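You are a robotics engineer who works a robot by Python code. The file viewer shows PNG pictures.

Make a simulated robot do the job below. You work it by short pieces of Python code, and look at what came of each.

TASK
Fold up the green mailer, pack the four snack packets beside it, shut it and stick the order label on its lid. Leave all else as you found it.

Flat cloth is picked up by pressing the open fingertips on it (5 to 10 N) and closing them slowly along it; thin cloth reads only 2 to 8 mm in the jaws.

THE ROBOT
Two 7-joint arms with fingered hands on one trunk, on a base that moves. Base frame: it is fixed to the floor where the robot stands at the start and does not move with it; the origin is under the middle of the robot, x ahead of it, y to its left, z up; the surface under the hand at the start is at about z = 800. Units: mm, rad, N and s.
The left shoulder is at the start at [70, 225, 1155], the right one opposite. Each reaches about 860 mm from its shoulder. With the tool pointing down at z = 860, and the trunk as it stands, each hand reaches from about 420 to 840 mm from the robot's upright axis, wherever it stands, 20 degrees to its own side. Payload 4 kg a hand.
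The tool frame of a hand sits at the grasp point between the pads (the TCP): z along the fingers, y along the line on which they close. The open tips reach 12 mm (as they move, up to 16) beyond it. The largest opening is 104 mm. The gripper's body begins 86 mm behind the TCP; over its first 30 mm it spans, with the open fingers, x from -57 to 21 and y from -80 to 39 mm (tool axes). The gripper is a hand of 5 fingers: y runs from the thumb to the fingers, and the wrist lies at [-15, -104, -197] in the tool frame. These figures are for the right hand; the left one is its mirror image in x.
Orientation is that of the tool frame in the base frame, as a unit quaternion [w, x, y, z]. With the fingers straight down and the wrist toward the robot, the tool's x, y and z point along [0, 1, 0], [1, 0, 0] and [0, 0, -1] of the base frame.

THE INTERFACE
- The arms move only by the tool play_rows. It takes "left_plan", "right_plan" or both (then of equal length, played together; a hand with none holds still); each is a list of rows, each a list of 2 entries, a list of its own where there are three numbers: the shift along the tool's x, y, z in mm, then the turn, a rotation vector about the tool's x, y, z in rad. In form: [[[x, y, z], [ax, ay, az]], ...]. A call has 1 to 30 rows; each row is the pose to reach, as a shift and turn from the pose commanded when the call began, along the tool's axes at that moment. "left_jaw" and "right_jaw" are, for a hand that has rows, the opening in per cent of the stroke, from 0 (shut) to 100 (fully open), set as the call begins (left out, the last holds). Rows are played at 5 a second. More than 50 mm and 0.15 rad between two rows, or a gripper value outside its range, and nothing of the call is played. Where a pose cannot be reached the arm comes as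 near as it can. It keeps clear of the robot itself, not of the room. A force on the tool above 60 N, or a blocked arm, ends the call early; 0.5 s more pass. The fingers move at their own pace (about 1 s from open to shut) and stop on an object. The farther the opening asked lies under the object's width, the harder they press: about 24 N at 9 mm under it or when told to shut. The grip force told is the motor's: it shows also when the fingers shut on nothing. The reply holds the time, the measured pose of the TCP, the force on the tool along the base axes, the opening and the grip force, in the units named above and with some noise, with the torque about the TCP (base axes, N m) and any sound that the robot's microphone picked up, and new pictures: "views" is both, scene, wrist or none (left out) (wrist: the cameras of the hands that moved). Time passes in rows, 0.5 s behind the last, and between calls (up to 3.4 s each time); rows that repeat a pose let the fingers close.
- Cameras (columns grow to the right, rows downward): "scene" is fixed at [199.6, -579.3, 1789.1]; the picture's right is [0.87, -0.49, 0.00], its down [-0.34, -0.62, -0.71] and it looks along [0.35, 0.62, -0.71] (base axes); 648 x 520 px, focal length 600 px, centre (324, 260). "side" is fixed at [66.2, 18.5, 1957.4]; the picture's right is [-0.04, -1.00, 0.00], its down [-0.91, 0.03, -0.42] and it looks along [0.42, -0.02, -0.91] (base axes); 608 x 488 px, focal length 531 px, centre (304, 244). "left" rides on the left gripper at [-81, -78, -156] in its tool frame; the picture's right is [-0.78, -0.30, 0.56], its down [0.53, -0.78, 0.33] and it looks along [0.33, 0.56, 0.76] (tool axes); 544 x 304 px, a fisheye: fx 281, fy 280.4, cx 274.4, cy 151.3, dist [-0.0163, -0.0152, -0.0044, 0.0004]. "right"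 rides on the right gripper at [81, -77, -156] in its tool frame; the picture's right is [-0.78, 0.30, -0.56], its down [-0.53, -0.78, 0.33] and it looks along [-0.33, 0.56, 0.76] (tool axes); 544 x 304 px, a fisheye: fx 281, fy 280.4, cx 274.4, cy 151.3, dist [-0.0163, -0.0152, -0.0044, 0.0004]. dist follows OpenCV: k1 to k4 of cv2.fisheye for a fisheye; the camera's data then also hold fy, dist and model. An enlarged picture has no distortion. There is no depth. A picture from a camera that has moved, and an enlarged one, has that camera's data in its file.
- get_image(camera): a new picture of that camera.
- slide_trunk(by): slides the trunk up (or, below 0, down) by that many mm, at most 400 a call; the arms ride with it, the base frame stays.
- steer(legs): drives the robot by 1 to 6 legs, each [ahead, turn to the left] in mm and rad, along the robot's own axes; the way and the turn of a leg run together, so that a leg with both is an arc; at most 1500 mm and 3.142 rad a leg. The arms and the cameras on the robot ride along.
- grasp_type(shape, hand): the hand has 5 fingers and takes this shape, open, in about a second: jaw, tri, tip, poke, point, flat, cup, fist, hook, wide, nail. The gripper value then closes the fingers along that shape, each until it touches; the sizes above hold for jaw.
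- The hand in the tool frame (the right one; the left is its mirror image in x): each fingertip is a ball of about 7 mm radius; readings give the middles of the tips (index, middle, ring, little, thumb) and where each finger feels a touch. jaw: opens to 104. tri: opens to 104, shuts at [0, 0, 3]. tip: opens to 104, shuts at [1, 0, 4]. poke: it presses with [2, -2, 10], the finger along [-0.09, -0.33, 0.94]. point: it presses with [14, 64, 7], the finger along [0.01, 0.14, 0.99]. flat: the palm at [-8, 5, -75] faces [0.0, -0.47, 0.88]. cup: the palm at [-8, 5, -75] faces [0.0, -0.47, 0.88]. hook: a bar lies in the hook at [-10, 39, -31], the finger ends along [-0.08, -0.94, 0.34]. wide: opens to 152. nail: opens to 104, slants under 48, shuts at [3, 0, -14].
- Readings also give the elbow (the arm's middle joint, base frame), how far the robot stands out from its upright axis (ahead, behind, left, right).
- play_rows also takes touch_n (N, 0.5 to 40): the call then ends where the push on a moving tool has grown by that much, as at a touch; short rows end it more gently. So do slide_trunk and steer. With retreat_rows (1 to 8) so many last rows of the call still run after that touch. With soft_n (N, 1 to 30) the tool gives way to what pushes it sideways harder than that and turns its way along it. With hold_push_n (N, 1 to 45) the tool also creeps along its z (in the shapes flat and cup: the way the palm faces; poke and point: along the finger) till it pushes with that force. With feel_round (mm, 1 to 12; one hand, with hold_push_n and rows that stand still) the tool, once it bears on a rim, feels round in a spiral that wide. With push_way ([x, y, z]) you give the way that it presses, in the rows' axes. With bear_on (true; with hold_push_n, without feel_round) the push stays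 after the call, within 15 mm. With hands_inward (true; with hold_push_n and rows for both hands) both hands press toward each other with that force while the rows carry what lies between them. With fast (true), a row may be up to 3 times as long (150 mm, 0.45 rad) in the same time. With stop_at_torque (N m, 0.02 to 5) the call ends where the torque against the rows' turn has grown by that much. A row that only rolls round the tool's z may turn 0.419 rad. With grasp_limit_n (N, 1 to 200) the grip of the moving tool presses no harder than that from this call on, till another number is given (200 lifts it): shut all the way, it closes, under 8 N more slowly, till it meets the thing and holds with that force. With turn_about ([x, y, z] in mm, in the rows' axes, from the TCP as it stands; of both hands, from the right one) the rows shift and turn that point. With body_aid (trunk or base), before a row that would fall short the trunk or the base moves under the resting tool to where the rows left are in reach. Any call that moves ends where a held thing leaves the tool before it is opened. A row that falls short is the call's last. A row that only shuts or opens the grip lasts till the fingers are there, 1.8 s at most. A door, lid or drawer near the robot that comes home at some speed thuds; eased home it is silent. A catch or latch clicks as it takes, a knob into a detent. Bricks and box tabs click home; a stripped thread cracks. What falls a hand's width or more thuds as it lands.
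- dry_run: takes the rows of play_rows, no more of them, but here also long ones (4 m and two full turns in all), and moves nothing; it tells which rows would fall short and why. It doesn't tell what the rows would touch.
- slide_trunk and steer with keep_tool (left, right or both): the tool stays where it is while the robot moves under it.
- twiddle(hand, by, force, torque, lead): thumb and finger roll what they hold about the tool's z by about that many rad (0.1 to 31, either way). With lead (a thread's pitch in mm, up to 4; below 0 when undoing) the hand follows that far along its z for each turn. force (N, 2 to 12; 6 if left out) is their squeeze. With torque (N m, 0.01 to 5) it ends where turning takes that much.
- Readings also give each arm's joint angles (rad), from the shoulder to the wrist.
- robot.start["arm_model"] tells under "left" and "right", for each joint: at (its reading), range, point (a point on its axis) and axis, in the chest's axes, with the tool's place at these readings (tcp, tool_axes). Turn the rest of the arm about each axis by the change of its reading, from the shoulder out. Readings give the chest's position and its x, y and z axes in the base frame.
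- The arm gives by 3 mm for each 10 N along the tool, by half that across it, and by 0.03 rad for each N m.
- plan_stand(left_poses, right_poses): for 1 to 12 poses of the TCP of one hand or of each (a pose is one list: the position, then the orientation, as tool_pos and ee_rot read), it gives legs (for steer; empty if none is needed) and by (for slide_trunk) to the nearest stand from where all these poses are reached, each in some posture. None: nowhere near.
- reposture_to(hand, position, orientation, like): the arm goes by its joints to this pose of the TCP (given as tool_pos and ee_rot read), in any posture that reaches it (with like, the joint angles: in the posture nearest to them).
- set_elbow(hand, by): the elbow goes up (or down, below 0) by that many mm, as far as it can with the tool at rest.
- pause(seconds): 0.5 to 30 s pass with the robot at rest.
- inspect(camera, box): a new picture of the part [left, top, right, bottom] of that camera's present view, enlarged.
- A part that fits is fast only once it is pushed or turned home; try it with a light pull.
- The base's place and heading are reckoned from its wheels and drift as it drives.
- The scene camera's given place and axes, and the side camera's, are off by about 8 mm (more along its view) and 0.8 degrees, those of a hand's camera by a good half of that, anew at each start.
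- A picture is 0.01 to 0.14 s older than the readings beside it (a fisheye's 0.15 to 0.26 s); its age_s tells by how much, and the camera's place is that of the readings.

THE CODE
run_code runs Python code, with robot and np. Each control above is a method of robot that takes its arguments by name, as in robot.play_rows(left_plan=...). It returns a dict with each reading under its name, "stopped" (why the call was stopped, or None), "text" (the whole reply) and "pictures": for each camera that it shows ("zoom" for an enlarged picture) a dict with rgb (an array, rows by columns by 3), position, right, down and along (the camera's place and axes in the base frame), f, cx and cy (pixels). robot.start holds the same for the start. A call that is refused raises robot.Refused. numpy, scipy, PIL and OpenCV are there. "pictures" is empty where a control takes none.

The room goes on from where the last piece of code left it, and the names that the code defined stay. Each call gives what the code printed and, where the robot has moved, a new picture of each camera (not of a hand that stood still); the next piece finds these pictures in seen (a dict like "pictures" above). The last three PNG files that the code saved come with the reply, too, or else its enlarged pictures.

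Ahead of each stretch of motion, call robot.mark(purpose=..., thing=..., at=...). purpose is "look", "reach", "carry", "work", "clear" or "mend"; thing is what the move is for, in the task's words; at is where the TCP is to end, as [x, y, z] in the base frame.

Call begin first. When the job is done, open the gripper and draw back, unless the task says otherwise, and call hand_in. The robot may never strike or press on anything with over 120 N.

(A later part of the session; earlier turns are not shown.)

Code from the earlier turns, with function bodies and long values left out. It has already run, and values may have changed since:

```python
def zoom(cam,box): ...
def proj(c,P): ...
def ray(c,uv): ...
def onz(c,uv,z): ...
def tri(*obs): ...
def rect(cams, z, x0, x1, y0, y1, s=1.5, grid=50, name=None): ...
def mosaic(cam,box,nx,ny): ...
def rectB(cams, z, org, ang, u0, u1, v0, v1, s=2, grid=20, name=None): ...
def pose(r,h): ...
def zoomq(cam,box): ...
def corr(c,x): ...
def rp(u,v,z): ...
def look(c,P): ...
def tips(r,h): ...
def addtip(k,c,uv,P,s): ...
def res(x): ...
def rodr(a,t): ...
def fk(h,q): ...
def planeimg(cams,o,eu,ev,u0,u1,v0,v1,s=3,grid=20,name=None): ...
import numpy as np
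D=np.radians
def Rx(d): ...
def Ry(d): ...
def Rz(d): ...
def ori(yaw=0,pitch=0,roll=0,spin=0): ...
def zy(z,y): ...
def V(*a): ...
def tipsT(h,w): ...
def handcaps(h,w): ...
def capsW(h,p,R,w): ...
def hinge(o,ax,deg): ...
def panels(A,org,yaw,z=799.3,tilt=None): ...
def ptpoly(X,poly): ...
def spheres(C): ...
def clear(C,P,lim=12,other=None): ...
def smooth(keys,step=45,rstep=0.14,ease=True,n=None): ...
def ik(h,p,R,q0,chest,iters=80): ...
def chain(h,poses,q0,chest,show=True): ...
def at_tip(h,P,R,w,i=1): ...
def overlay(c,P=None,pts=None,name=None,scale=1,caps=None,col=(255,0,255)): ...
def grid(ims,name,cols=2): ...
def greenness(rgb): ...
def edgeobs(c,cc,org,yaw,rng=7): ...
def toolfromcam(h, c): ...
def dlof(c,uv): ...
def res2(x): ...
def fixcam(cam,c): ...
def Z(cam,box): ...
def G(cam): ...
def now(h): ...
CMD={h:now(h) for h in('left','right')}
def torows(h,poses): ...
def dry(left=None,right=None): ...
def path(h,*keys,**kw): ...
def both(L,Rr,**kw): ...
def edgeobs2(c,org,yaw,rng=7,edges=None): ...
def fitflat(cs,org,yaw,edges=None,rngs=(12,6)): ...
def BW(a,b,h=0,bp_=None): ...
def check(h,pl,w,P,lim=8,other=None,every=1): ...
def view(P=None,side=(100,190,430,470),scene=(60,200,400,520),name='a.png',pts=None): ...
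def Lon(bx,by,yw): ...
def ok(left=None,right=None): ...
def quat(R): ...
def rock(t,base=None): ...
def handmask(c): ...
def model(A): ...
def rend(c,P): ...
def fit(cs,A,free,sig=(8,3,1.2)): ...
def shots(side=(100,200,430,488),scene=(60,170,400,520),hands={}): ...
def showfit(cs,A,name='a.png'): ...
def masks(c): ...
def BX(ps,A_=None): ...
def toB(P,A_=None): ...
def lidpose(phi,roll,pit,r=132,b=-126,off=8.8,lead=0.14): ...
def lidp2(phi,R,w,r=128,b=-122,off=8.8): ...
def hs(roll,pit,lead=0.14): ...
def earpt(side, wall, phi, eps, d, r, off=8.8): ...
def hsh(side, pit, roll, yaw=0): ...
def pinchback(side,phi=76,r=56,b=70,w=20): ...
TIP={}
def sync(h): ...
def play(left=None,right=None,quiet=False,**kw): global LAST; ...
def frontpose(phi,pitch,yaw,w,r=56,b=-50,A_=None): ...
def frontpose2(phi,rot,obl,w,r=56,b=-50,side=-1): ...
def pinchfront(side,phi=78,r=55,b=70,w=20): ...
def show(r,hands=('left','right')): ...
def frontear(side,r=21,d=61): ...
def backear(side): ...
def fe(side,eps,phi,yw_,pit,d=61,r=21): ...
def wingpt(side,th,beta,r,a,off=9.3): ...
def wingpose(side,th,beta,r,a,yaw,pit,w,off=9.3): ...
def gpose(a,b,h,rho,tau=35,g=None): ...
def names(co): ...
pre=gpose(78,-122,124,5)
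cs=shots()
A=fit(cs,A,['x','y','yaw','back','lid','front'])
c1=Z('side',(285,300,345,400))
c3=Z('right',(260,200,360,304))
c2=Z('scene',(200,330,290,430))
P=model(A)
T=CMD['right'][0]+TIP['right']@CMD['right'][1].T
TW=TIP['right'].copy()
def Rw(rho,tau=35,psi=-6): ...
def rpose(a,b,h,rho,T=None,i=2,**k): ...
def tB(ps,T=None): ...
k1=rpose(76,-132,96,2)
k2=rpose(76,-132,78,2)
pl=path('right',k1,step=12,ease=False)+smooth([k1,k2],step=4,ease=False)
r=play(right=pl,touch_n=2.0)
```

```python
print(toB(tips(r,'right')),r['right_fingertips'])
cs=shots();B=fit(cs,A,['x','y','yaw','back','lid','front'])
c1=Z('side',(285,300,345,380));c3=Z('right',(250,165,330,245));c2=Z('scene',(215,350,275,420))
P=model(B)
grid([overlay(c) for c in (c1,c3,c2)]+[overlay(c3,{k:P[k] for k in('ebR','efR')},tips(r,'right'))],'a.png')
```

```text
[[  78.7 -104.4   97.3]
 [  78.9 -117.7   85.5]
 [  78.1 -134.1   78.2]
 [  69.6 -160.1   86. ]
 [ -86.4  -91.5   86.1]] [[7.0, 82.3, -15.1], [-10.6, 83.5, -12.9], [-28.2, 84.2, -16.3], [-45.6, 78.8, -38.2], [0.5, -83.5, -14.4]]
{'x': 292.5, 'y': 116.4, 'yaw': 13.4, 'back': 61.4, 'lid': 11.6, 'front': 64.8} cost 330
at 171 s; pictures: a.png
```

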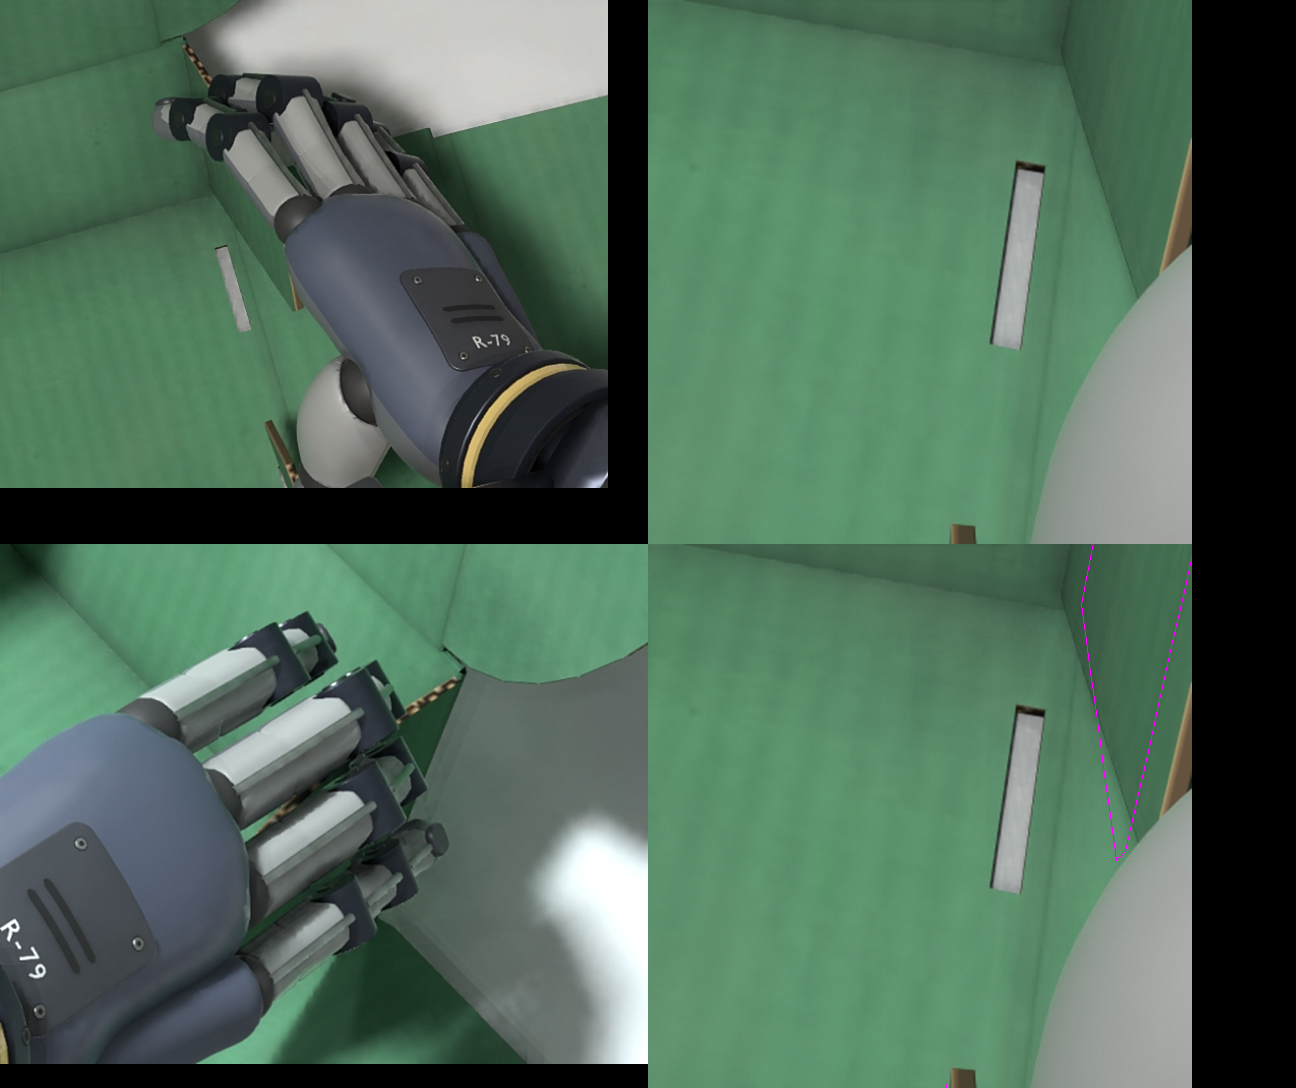

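```python
sync('right');TW=TIP['right'].copy();print(TW,tB(CMD['right']))
k1=rpose(78,-133,68,-2);print(tB(k1))
pl=path('right',k1,step=2.5,ease=False)
robot.mark(purpose='reach',thing='green mailer: back ear',at=k1[0].round().tolist())
r=play(right=pl,touch_n=2.5)
print(toB(tips(r,'right')),r['right_fingertips'])
c1=Z('side',(285,300,345,380));c3=Z('right',(250,130,330,210));c2=Z('scene',(215,350,275,420))
grid([overlay(c) for c in (c1,c3,c2)],'a.png')
```

```text
[[  5.7  82.4 -14.9]
 [-10.7  83.4 -12.9]
 [-28.1  84.1 -16.4]
 [-46.3  77.7 -38.1]
 [ -0.  -82.8 -14.9]] [[  79.6 -104.8   97.3]
 [  79.8 -117.1   86.3]
 [  79.  -133.4   79.3]
 [  69.5 -159.9   86.3]
 [ -84.9  -92.2   88.3]]
[[  79.9 -104.5   86.1]
 [  79.3 -116.8   75. ]
 [  78.  -133.    68. ]
 [  69.1 -159.6   75.4]
 [ -84.9  -91.9   88.7]]
right cmd-plan [0. 0. 0.] act-cmd [ 0.5 -1.8  0.8]
t 172.1 stopped None
left [257.3 216.9 891.9] F [-0.7  0.7  2.9] M [-0.07, -0.04, -0.02] w 71.0 g 0.0 q [ 0.3  0.7 -0.2  1.5  2.1 -1.3 -1.3]
right [312.1  24.6 876.1] F [ 0.8 -0.6  2.4] M [0.0, -0.25, 0.02] w 151.9 g 0.0 q [ 0.9  0.5 -1.   1.7  0.8 -1.   1.1]
left_touch: [-, [10.2, 42.2, 11.7], -, -, -] | right_touch: [-, [-15.5, 85.4, -22.0], [-22.9, 82.7, -15.0], -, -]
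[[  79.9 -105.4   89. ]
 [  80.5 -117.6   79.4]
 [  79.4 -136.    70.8]
 [  70.3 -161.    78.1]
 [ -85.6  -92.9   88.3]] [[7.0, 82.3, -15.1], [-8.4, 84.4, -14.1], [-28.4, 85.4, -17.6], [-45.6, 78.8, -38.2], [0.5, -83.5, -14.4]]
at 172 s; pictures: scene, right, side, a.png
```

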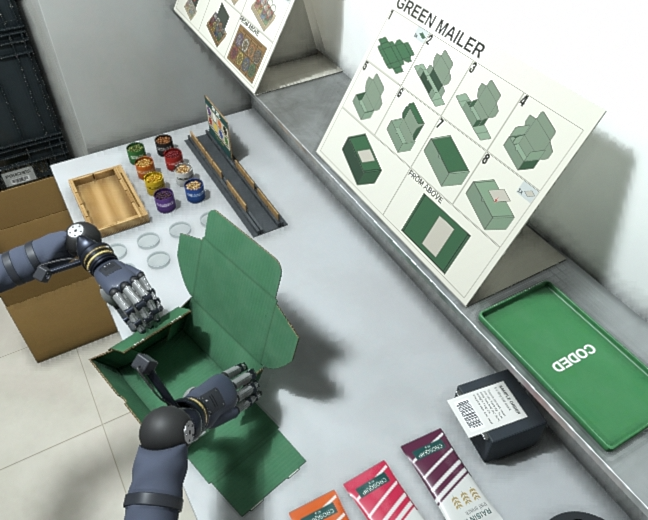

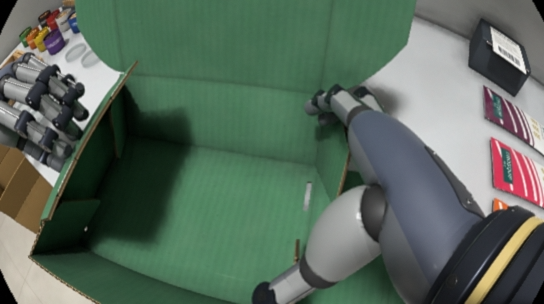

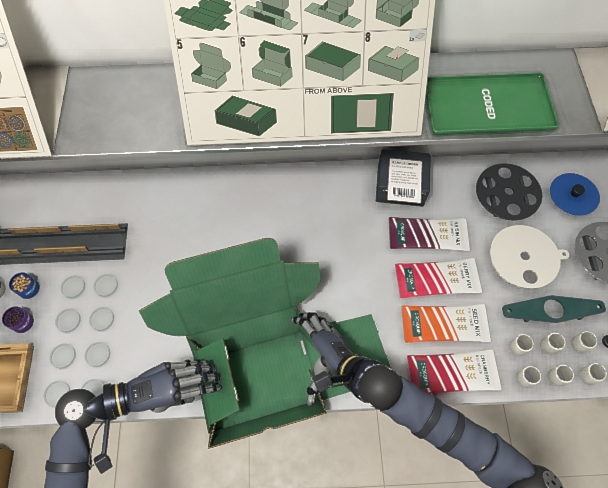

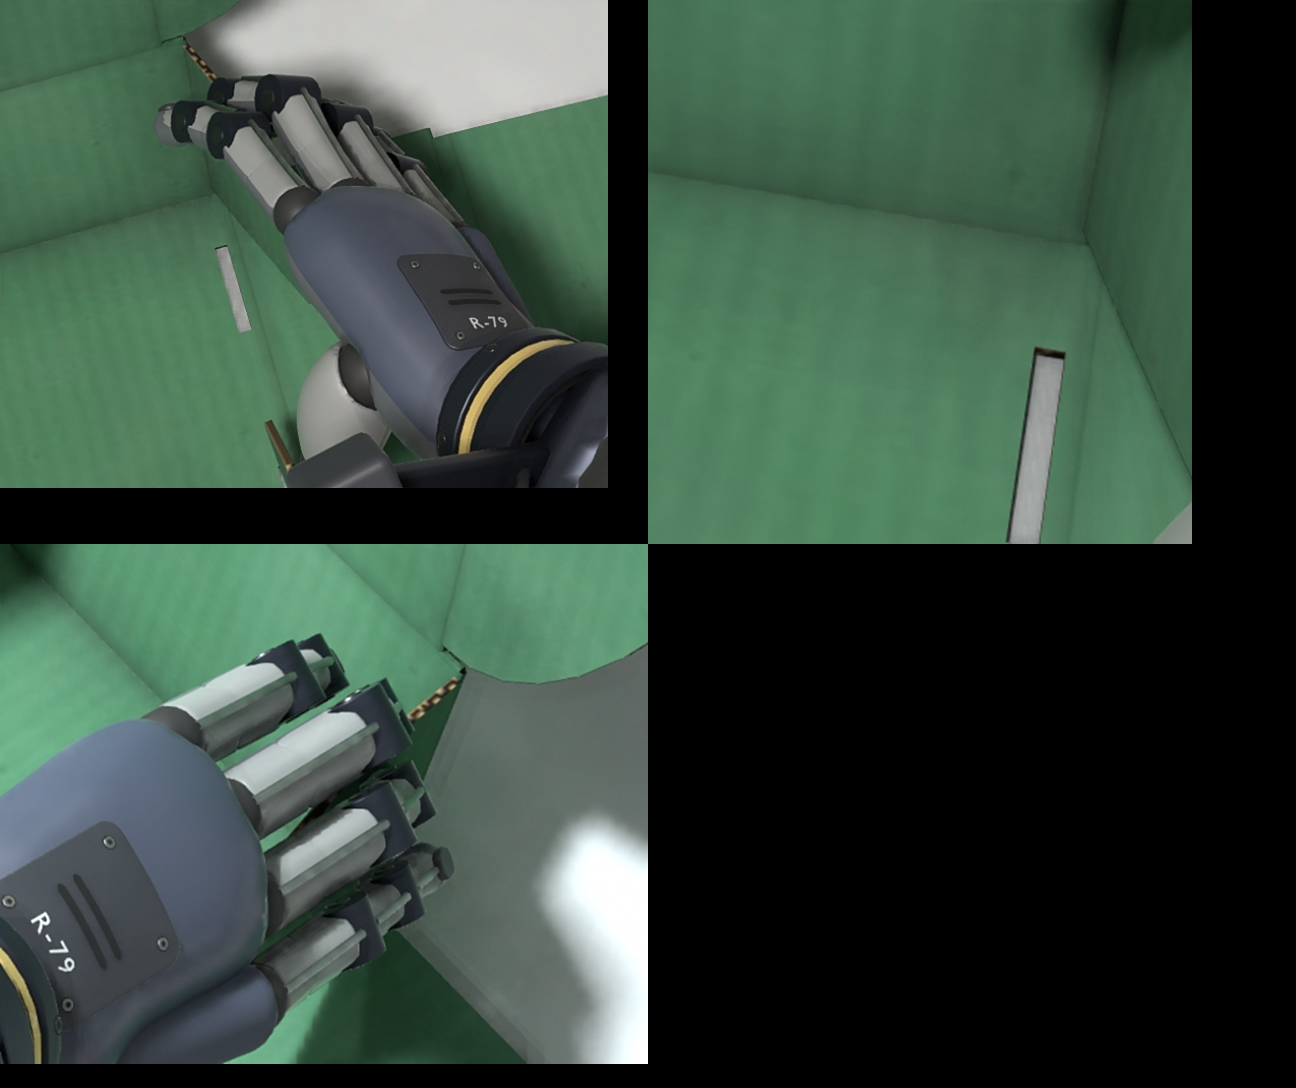

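```python
GC=V(-15.5,85.4,-22)
def cpose(a,b,h,rho,g=None,**k):
    R=Rw(rho,**k);return BX((V(a,b,h)-R@(GC if g is None else g),R))
g0=toB(CMD['right'][0]+CMD['right'][1]@GC);print(g0)
rad=np.hypot(g0[0]-76.5,g0[2]);an0=np.degrees(np.arctan2(g0[2],g0[0]-76.5));print(rad,an0)
def arc(an,rr): return 76.5+rr*np.cos(D(an)),rr*np.sin(D(an))
keys=[]
for da,dr,b,rho in((3,-2,g0[1],-2),(11,-2.5,g0[1]+1.5,-3),(20,-2.5,g0[1]+3,-4),(29,-2.5,g0[1]+4,-3)):
    a,h=arc(an0+da,rad+dr);keys.append(cpose(a,b,h,rho))
keys.append(cpose(a-4,b,h-1,3))
for k in keys: print(tB(k)[[2,4]].round().tolist())
pl=path('right',*keys,step=7,rstep=0.04);print(len(pl));ok(right=pl)
robot.mark(purpose='work',thing='green mailer: back wall upright',at=keys[-1][0].round().tolist())
r=play(right=pl)
print(toB(tips(r,'right')),r['right_fingertips'])
cs=shots();B=dict(A,back=88);B=fit(cs,B,['x','y','yaw','back','lid','front'])
c1=Z('side',(170,300,380,460));c3=Z('right',(0,0,544,304));c2=Z('scene',(80,270,310,480))
grid([overlay(c) for c in (c1,c3,c2)],'a.png')
```

```text
[  80.5 -126.1   79.7]
79.81305318689034 87.14971885912486
[[74.0, -133.0, 66.0], [-89.0, -92.0, 87.0]]
[[63.0, -131.0, 65.0], [-100.0, -90.0, 88.0]]
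[[51.0, -130.0, 62.0], [-111.0, -89.0, 89.0]]
[[40.0, -129.0, 58.0], [-123.0, -88.0, 81.0]]
[[37.0, -129.0, 57.0], [-127.0, -88.0, 63.0]]
10
10 rows: in reach
right cmd-plan [0. 0. 0.] act-cmd [-0.5 -1.   7.1]
t 174.6 stopped None
left [257.6 216.7 891.4] F [0.  3.  0.3] M [-0.11, -0.03, 0.06] w 70.0 g 0.1 q [ 0.3  0.7 -0.2  1.5  2.1 -1.3 -1.3]
right [270.1  19.6 863.6] F [ 1.2 -1.7 13.5] M [-0.29, -0.04, 0.03] w 152.0 g 0.0 q [ 0.8  0.5 -1.   1.9  0.6 -1.   1.2]
left_touch: [-, [6.8, 40.4, 12.2], -, -, -] | right_touch: [-, [-13.3, 84.8, -24.7], [-24.4, 88.2, -12.5], -, [0.3, -82.7, -11.7]]
[[  36.6  -99.9   82.7]
 [  37.2 -112.7   71.6]
 [  36.7 -131.2   63.8]
 [  28.1 -155.8   71.7]
 [-130.   -86.9   72.5]] [[7.0, 82.3, -15.1], [-9.8, 83.6, -13.1], [-29.4, 84.5, -17.1], [-45.6, 78.8, -38.2], [3.3, -85.1, -16.2]]
{'x': 284.9, 'y': 113.5, 'yaw': 9.5, 'back': 76.9, 'lid': 12.7, 'front': 63.8} cost 322
at 175 s; pictures: scene, right, side, a.png
```

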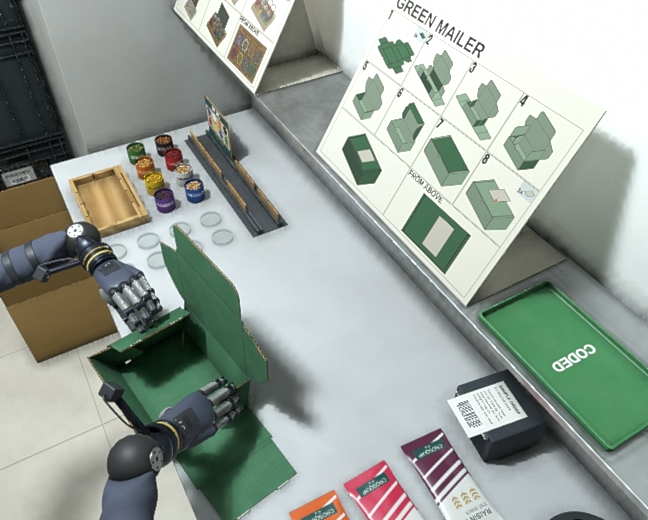

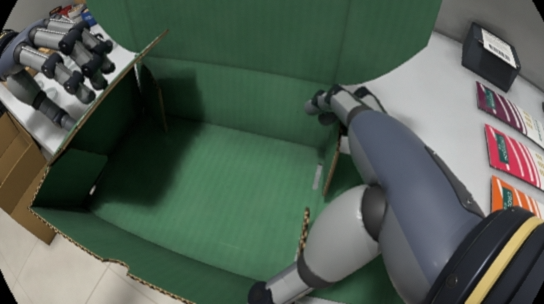

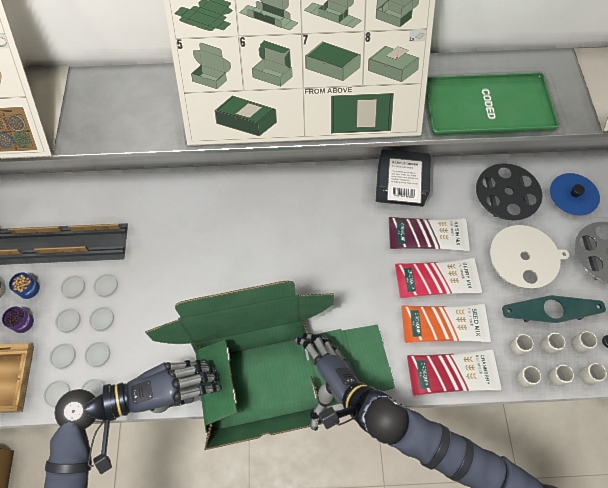

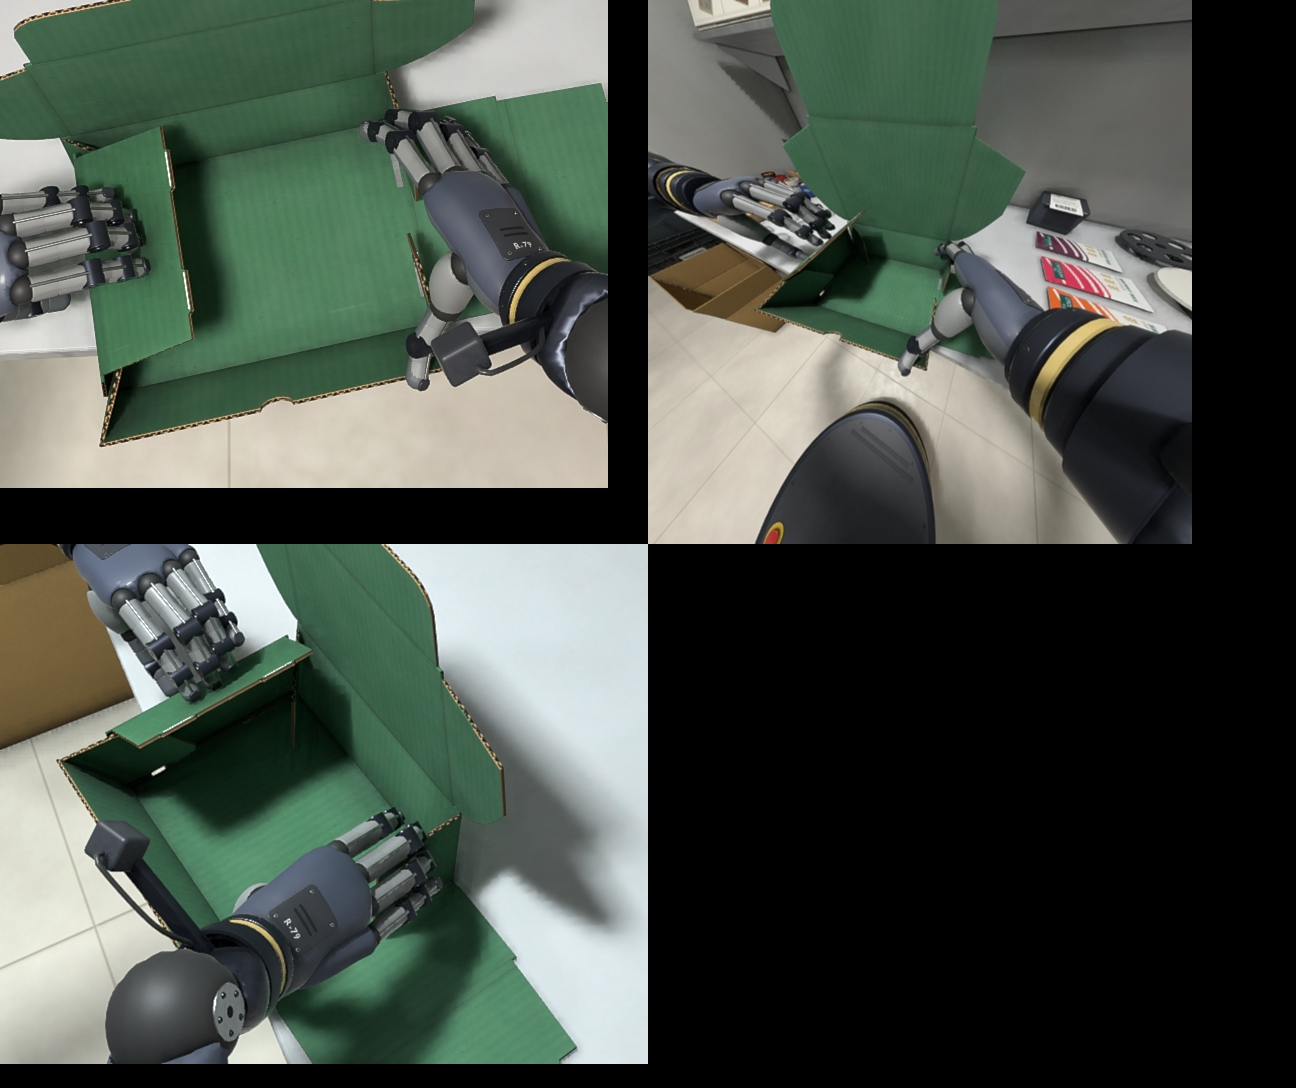

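```python
A=B
print(toB(tips(r,'right')),toB(tips(r,'left')))
c1=Z('side',(185,325,255,445));c2=Z('scene',(85,290,215,400));c3=Z('right',(100,185,200,265));c4=Z('side',(290,385,350,445))
grid([overlay(c) for c in (c1,c2,c3,c4)],'a.png')
B=dict(A,ebL=135,efL=105,outL=101,inL=50);P=model(B)
grid([overlay(c,P) for c in (c1,c2,c3,c4)],'b.png')
```

```text
[[  51.1  -95.5   82.7]
 [  52.6 -108.2   71.6]
 [  53.4 -126.6   63.8]
 [  46.5 -151.8   71.7]
 [-116.   -94.    72.5]] [[-14.6  73.3 115.2]
 [  4.3  74.6 115.2]
 [ 19.5  77.2 119.1]
 [ 33.2  85.4 129.3]
 [-11.  135.4  58.5]]
at 175 s; pictures: a.png, b.png
```

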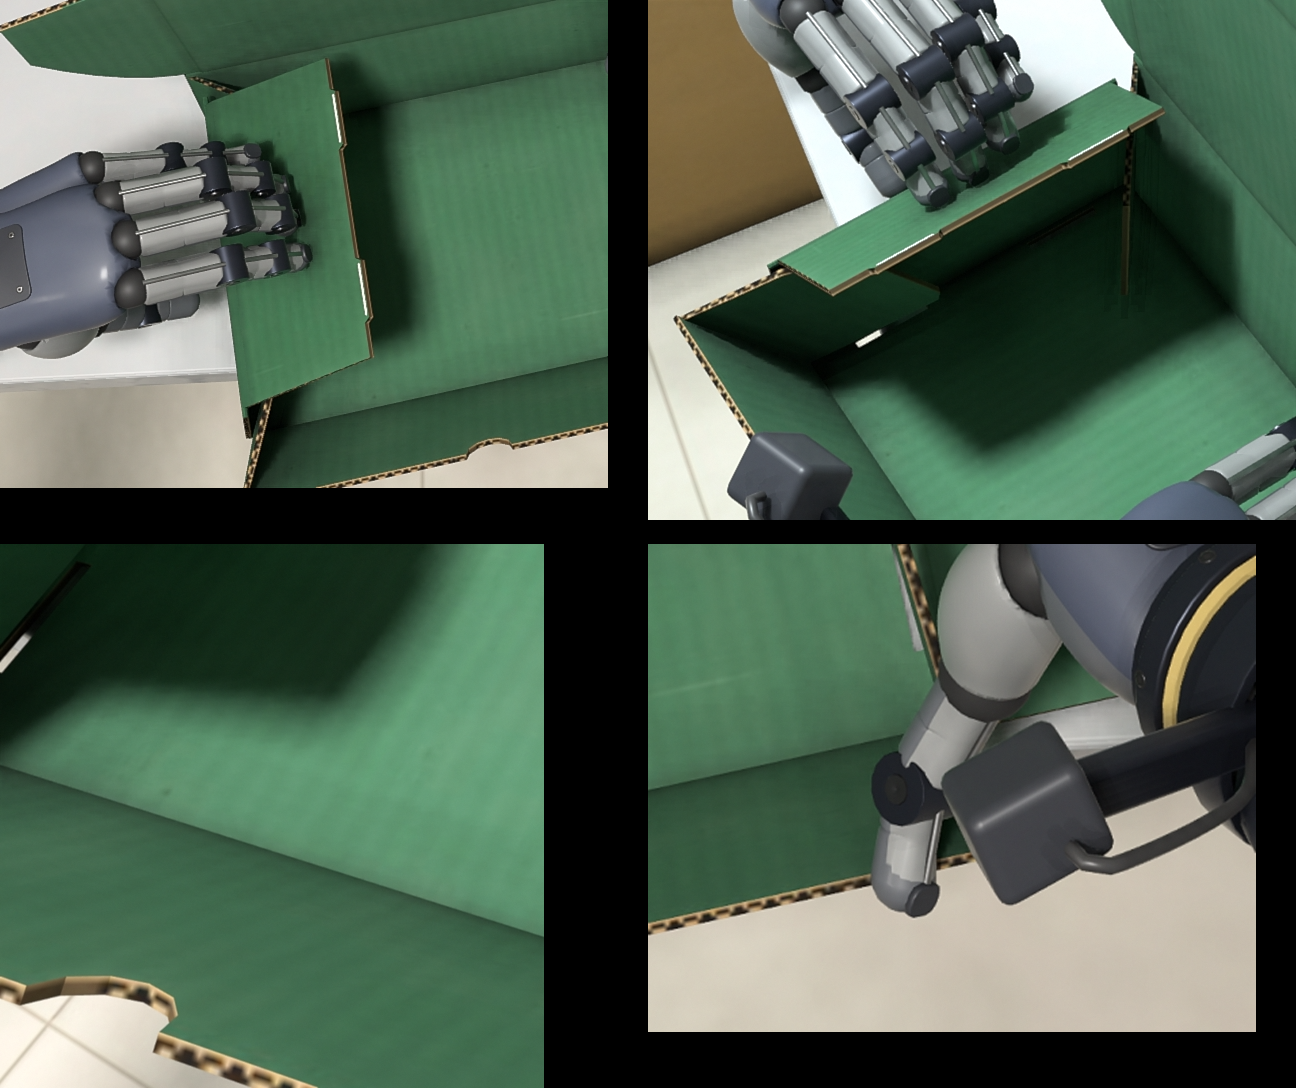

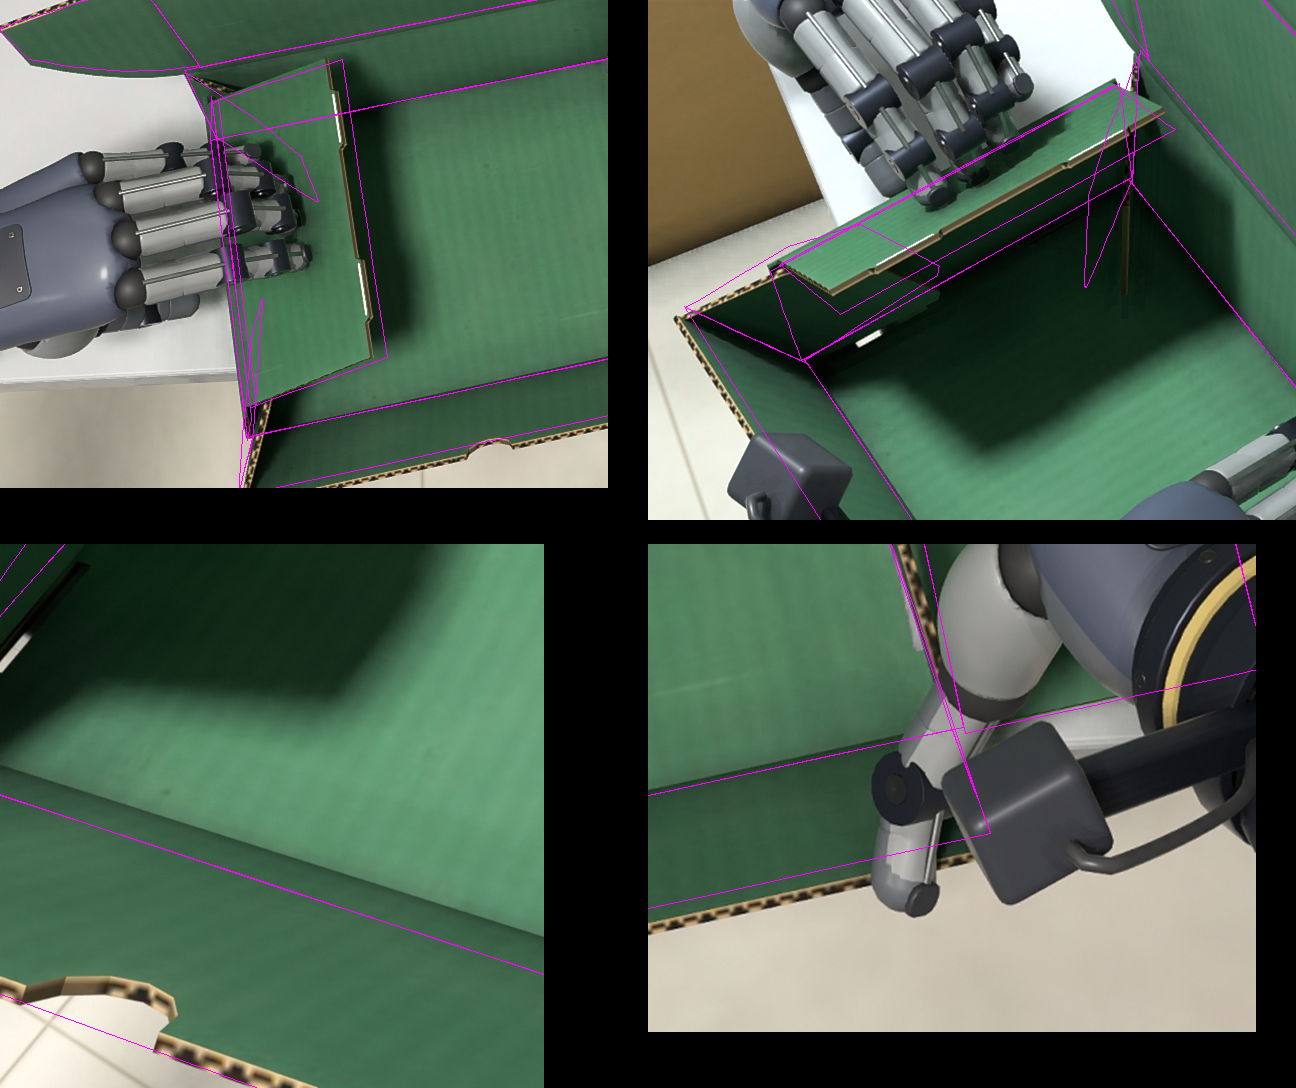

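```python
g0=toB(CMD['right'][0]+CMD['right'][1]@GC);print(g0)
aL=toB(CMD['left'][0]+CMD['left'][1]@tipsT('left',70)[1])[0];print(aL)
l1=wingpose(1,93,40,43,aL,89,47,70);l2=wingpose(1,86,34,45,aL-1,90,50,70)
for k in(CMD['left'],l1,l2): print(toB(k[0]+tipsT('left',70)@k[1].T)[[1,4]].round().tolist())
pll=path('left',l1,l2,step=9,n=6)
k0=cpose(g0[0]+1.5,g0[1],72.5,-3,psi=-2.5)
keys=[]
for an,rho in((112,-4),(120,-4)):
    a,h=arc(an,75);keys.append(cpose(a,g0[1],h,rho,psi=-3))
keys.append(cpose(a-2,g0[1],h-0.5,2.5,psi=-3))
for k in [CMD['right'],k0]+keys: print(tB(k)[[2,4]].round().tolist())
plr=path('right',k0,n=3);plr=plr+[plr[-1]]*3+smooth([k0]+keys,n=7)
ok(pll,plr)
robot.mark(purpose='mend',thing='green mailer: left side wall and back wall upright',at=keys[-1][0].round().tolist())
r=play(pll,plr)
cs=shots();B=dict(A,back=88,outL=86,inL=34,ebL=92,efL=92);B=fit(cs,B,['x','y','yaw','back','lid','front'])
print(toB(tips(r,'right'),B),r['right_fingertips'])
c1=Z('side',(170,300,380,460));c3=Z('right',(0,0,544,304));c2=Z('scene',(80,270,310,480))
grid([overlay(c) for c in (c1,c3,c2)],'a.png')
```

```text
[  54.5 -117.5   68.4]
2.0648705817564608
[[2.0, 72.0, 117.0], [-13.0, 134.0, 60.0]]
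[[2.0, 92.0, 123.0], [-10.0, 150.0, 62.0]]
[[1.0, 111.0, 129.0], [-10.0, 166.0, 65.0]]
[[54.0, -125.0, 57.0], [-113.0, -95.0, 63.0]]
[[54.0, -124.0, 61.0], [-111.0, -93.0, 84.0]]
[[46.0, -124.0, 58.0], [-118.0, -92.0, 84.0]]
[[36.0, -124.0, 53.0], [-127.0, -92.0, 80.0]]
[[36.0, -125.0, 53.0], [-130.0, -92.0, 60.0]]
13 rows: in reach
left cmd-plan [0. 0. 0.] act-cmd [-1.3  0.7 -1.5]
right cmd-plan [0. 0. 0.] act-cmd [ 2.3 -1.4  4.8]
t 178.4 stopped None
left [250.6 251.4 899.4] F [ 0.1 -0.7  0.8] M [-0.02, -0.03, -0.01] w 68.9 g 0.0 q [ 0.4  0.7 -0.1  1.3  2.2 -1.5 -1.5]
right [255.8  17.8 858.1] F [ 2.4 -0.4  9.1] M [-0.34, -0.19, 0.0] w 151.9 g 0.1 q [ 0.7  0.6 -1.   2.   0.5 -1.   1.3]
right_touch: [-, [-15.1, 85.1, -23.9], [-24.0, 89.0, -14.2], -, [-3.0, -68.8, -19.3]]
{'x': 283.5, 'y': 113.2, 'yaw': 9.9, 'back': 90.7, 'lid': 3.1, 'front': 61.6} cost 339
[[  37.2  -96.9   77.3]
 [  37.8 -109.9   66.4]
 [  38.9 -127.7   60. ]
 [  30.9 -153.1   66.5]
 [-128.4  -92.4   65.3]] [[7.0, 82.3, -15.1], [-9.9, 83.1, -13.3], [-28.2, 84.9, -18.0], [-45.6, 78.8, -38.2], [0.8, -83.7, -15.9]]
at 178 s; pictures: scene, right, left, side, a.png
```

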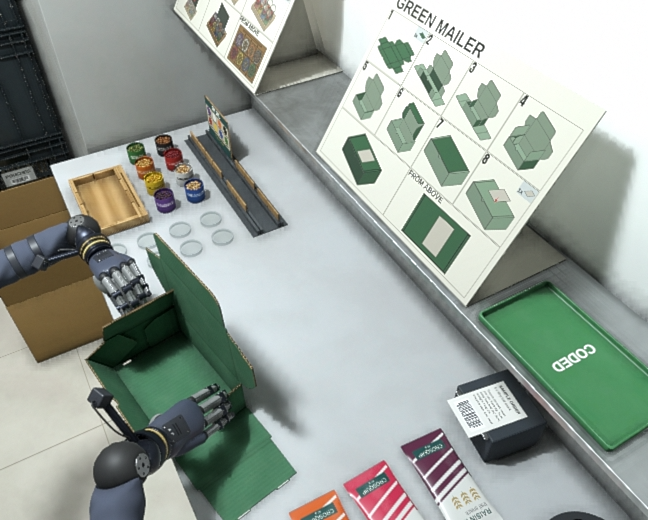

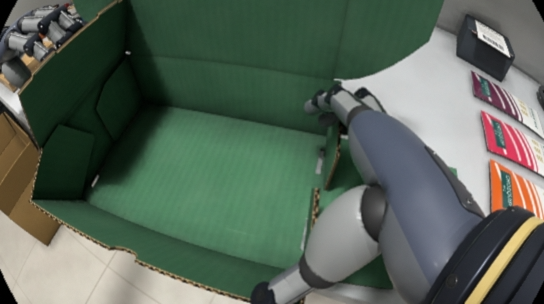

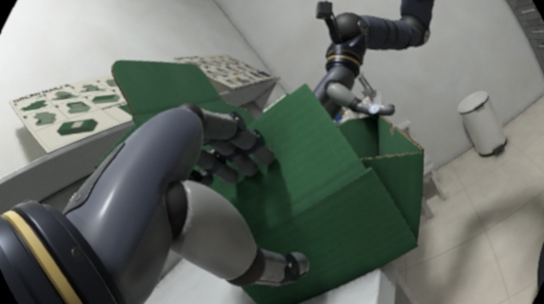

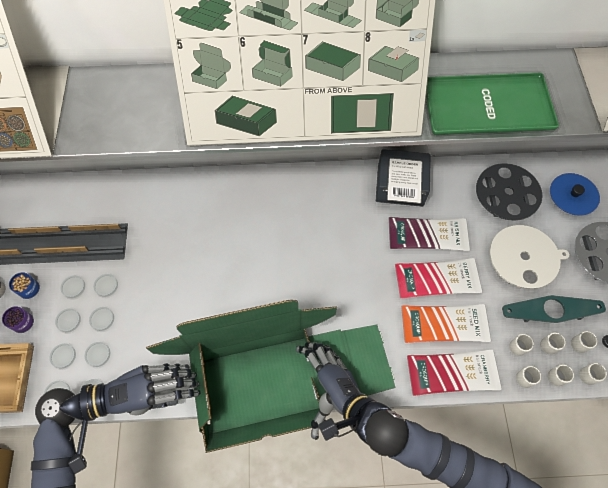

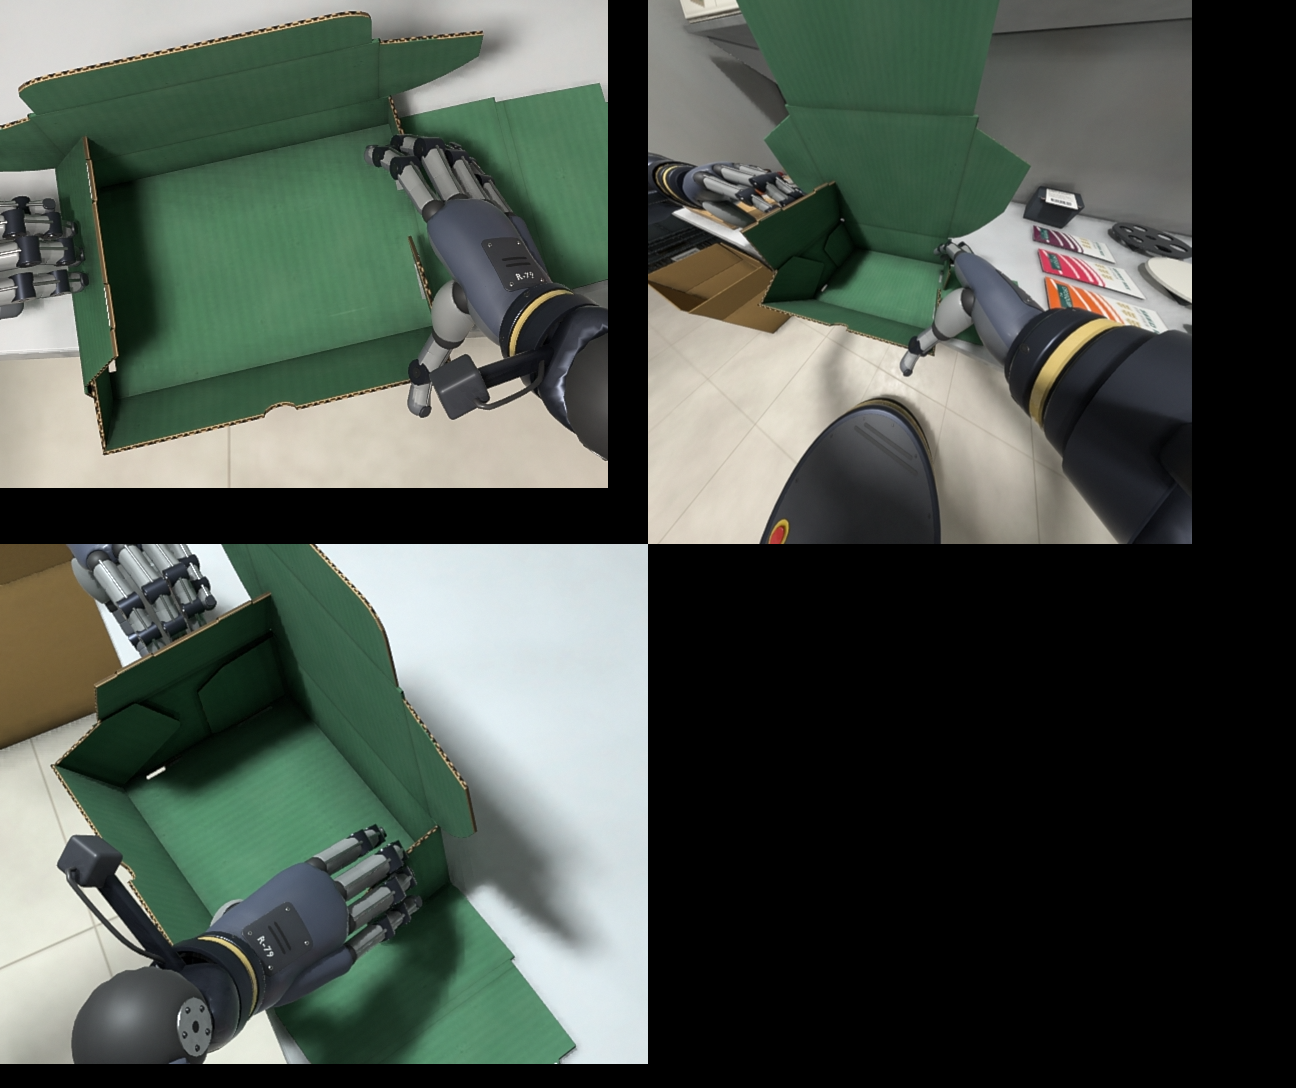

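```python
A=B
g0=toB(CMD['right'][0]+CMD['right'][1]@GC);print(g0,tB(CMD['right'])[[2,4]])
T1=TW+V(0,-7,4);T1[4]=TW[4]+V(0,7,4)
k=cpose(g0[0]+2,g0[1],g0[2]+0.5,0.3,g=GC+V(0,-7,4),psi=-3.4);print(tB(k,T1)[[2,4]])
robot.mark(purpose='work',thing='green mailer: front wall upright',at=k[0].round().tolist())
r=play(right=[k,k],right_jaw=91)
cs=shots();B=fit(cs,A,['x','y','yaw','back','lid','front'])
print(toB(tips(r,'right'),B),r['right_fingertips'])
c1=Z('side',(170,300,380,460));c3=Z('right',(150,200,350,340)) if 0 else Z('right',(0,0,544,304))
grid([overlay(c) for c in (c1,c3)],'a.png')
```

```text
[  37.5 -117.7   64.5] [[  36.3 -124.8   52.6]
 [-129.4  -90.9   60.2]]
[[  37.8 -124.7   53.2]
 [-113.5  -91.8   67.2]]
right cmd-plan [0. 0. 0.] act-cmd [-1.2 -1.   4.4]
t 179.3 stopped None
left [250.2 251.6 899.7] F [ 0.   0.7 -0.1] M [0.01, 0.01, 0.02] w 68.9 g 0.0 q [ 0.4  0.7 -0.1  1.3  2.2 -1.5 -1.5]
right [261.   17.  864.8] F [-1.2 -0.8  8. ] M [-0.18, -0.32, -0.03] w 144.9 g 5.1 q [ 0.8  0.5 -1.   1.9  0.6 -1.   1.3]
left_touch: [-, [10.4, 42.3, 12.3], -, -, -] | right_touch: [-, [-13.0, 80.3, -20.2], [-24.9, 81.2, -7.6], -, [-3.3, -65.5, -15.3]]
{'x': 282.9, 'y': 113.7, 'yaw': 9.9, 'back': 88.3, 'lid': 7.2, 'front': 72.5} cost 328
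[[  38.9  -97.1   76.6]
 [  37.6 -107.9   67.5]
 [  38.3 -126.5   57.3]
 [  28.3 -147.6   65.1]
 [-116.6  -92.4   71.5]] [[5.8, 77.6, -10.5], [-8.2, 76.7, -9.2], [-29.3, 78.3, -11.3], [-42.6, 69.7, -30.2], [1.2, -78.0, -11.3]]
at 180 s; pictures: scene, right, side, a.png
```

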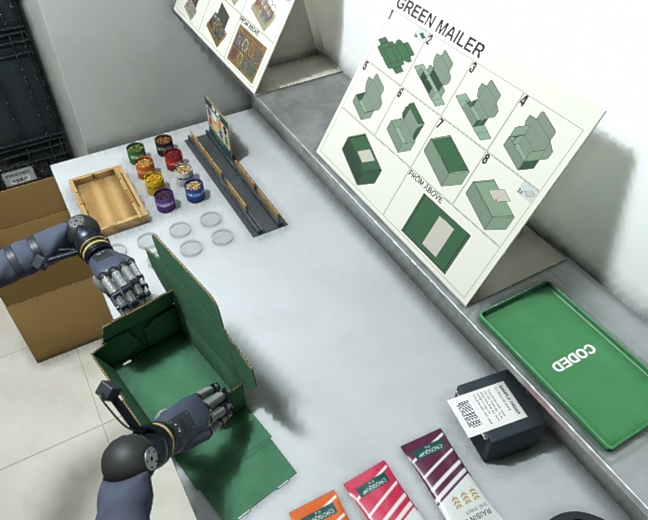

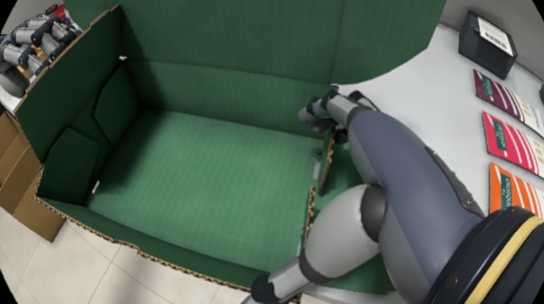

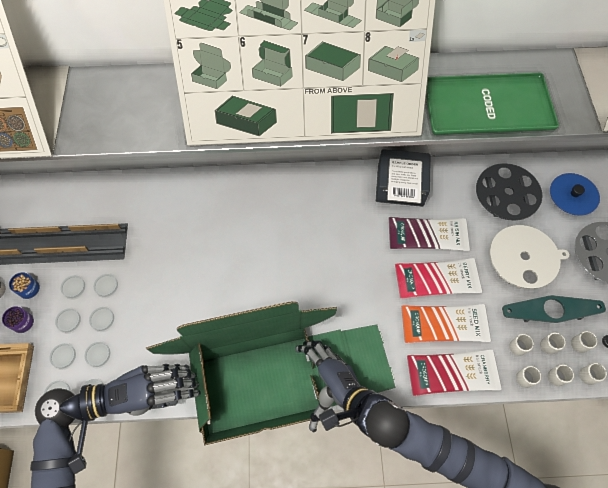

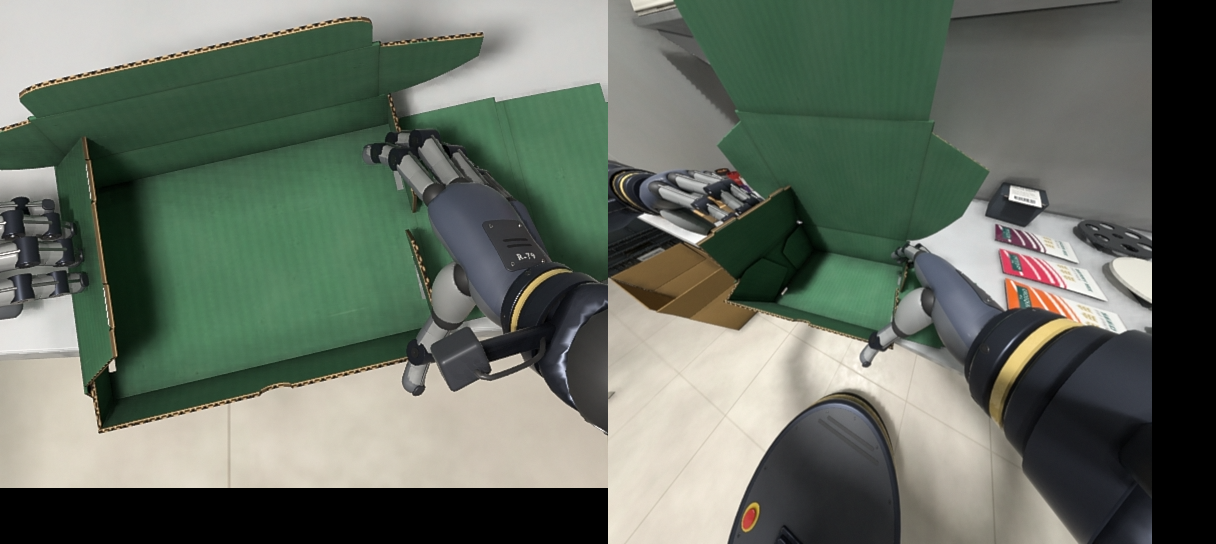

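```python
A=B
gc=GC+V(0,-7,4);g0=toB(CMD['right'][0]+CMD['right'][1]@gc);print(g0)
ks=[]
for dy,dz,rho,jw in((13,8.6,-0.8,83),(19,12.6,-1.3,75)):
    T1=TW+V(0,-dy,dz);T1[4]=TW[4]+V(0,dy,dz)
    k=cpose(g0[0],g0[1],g0[2]+0.3,rho,g=GC+V(0,-dy,dz),psi=-3.4);print(tB(k,T1)[[2,4]]);ks.append((k,jw))
robot.mark(purpose='work',thing='green mailer: front wall upright',at=ks[-1][0][0].round().tolist())
for k,jw in ks:
    r=play(right=[k],right_jaw=jw)
    print(toB(tips(r,'right'))[[2,4]],r['right_fingertips'])
    if r['stopped'] or r['right_contact_force'][2]>18 or r['right_contact_force'][2]<2: break
cs=shots();B=fit(cs,dict(A,front=88),['x','y','yaw','back','lid','front'])
c1=Z('side',(170,300,380,460));c3=Z('right',(60,130,330,300));c4=Z('left',(200,130,400,304))
grid([overlay(c) for c in (c1,c3,c4)],'a.png')
```

```text
[  40.  -118.4   65. ]
[[  38.1 -125.4   53.5]
 [-100.9  -93.2   70.3]]
[[  38.  -125.3   53.5]
 [ -88.9  -93.9   71.3]]
right cmd-plan [0. 0. 0.] act-cmd [-2.2  0.1  2.4]
t 180.2 stopped None
left [250.8 251.5 899.3] F [-0.2  1.  -0.3] M [0.02, 0.0, 0.0] w 69.5 g 0.1 q [ 0.4  0.7 -0.1  1.3  2.2 -1.5 -1.5]
right [266.2  16.1 868.3] F [-1.1 -0.8  1.9] M [-0.13, -0.24, 0.04] w 143.5 g 5.7 q [ 0.8  0.5 -1.   1.9  0.7 -1.   1.2]
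left_touch: [-, [14.8, 42.2, 12.0], -, -, -] | right_touch: [-, [-12.2, 79.1, -19.0], [-25.1, 76.6, -6.6], -, [-3.2, -66.1, -9.7]]
[[  40.7 -128.3   57.6]
 [-109.8  -93.3   74.9]] [[6.0, 74.8, -9.0], [-6.9, 74.6, -7.9], [-30.1, 75.9, -10.6], [-42.5, 68.7, -28.2], [0.8, -76.5, -8.9]]
{'x': 284.6, 'y': 112.7, 'yaw': 10.4, 'back': 87.4, 'lid': 9.3, 'front': 86.4} cost 367
at 180 s; pictures: scene, right, side, a.png
```

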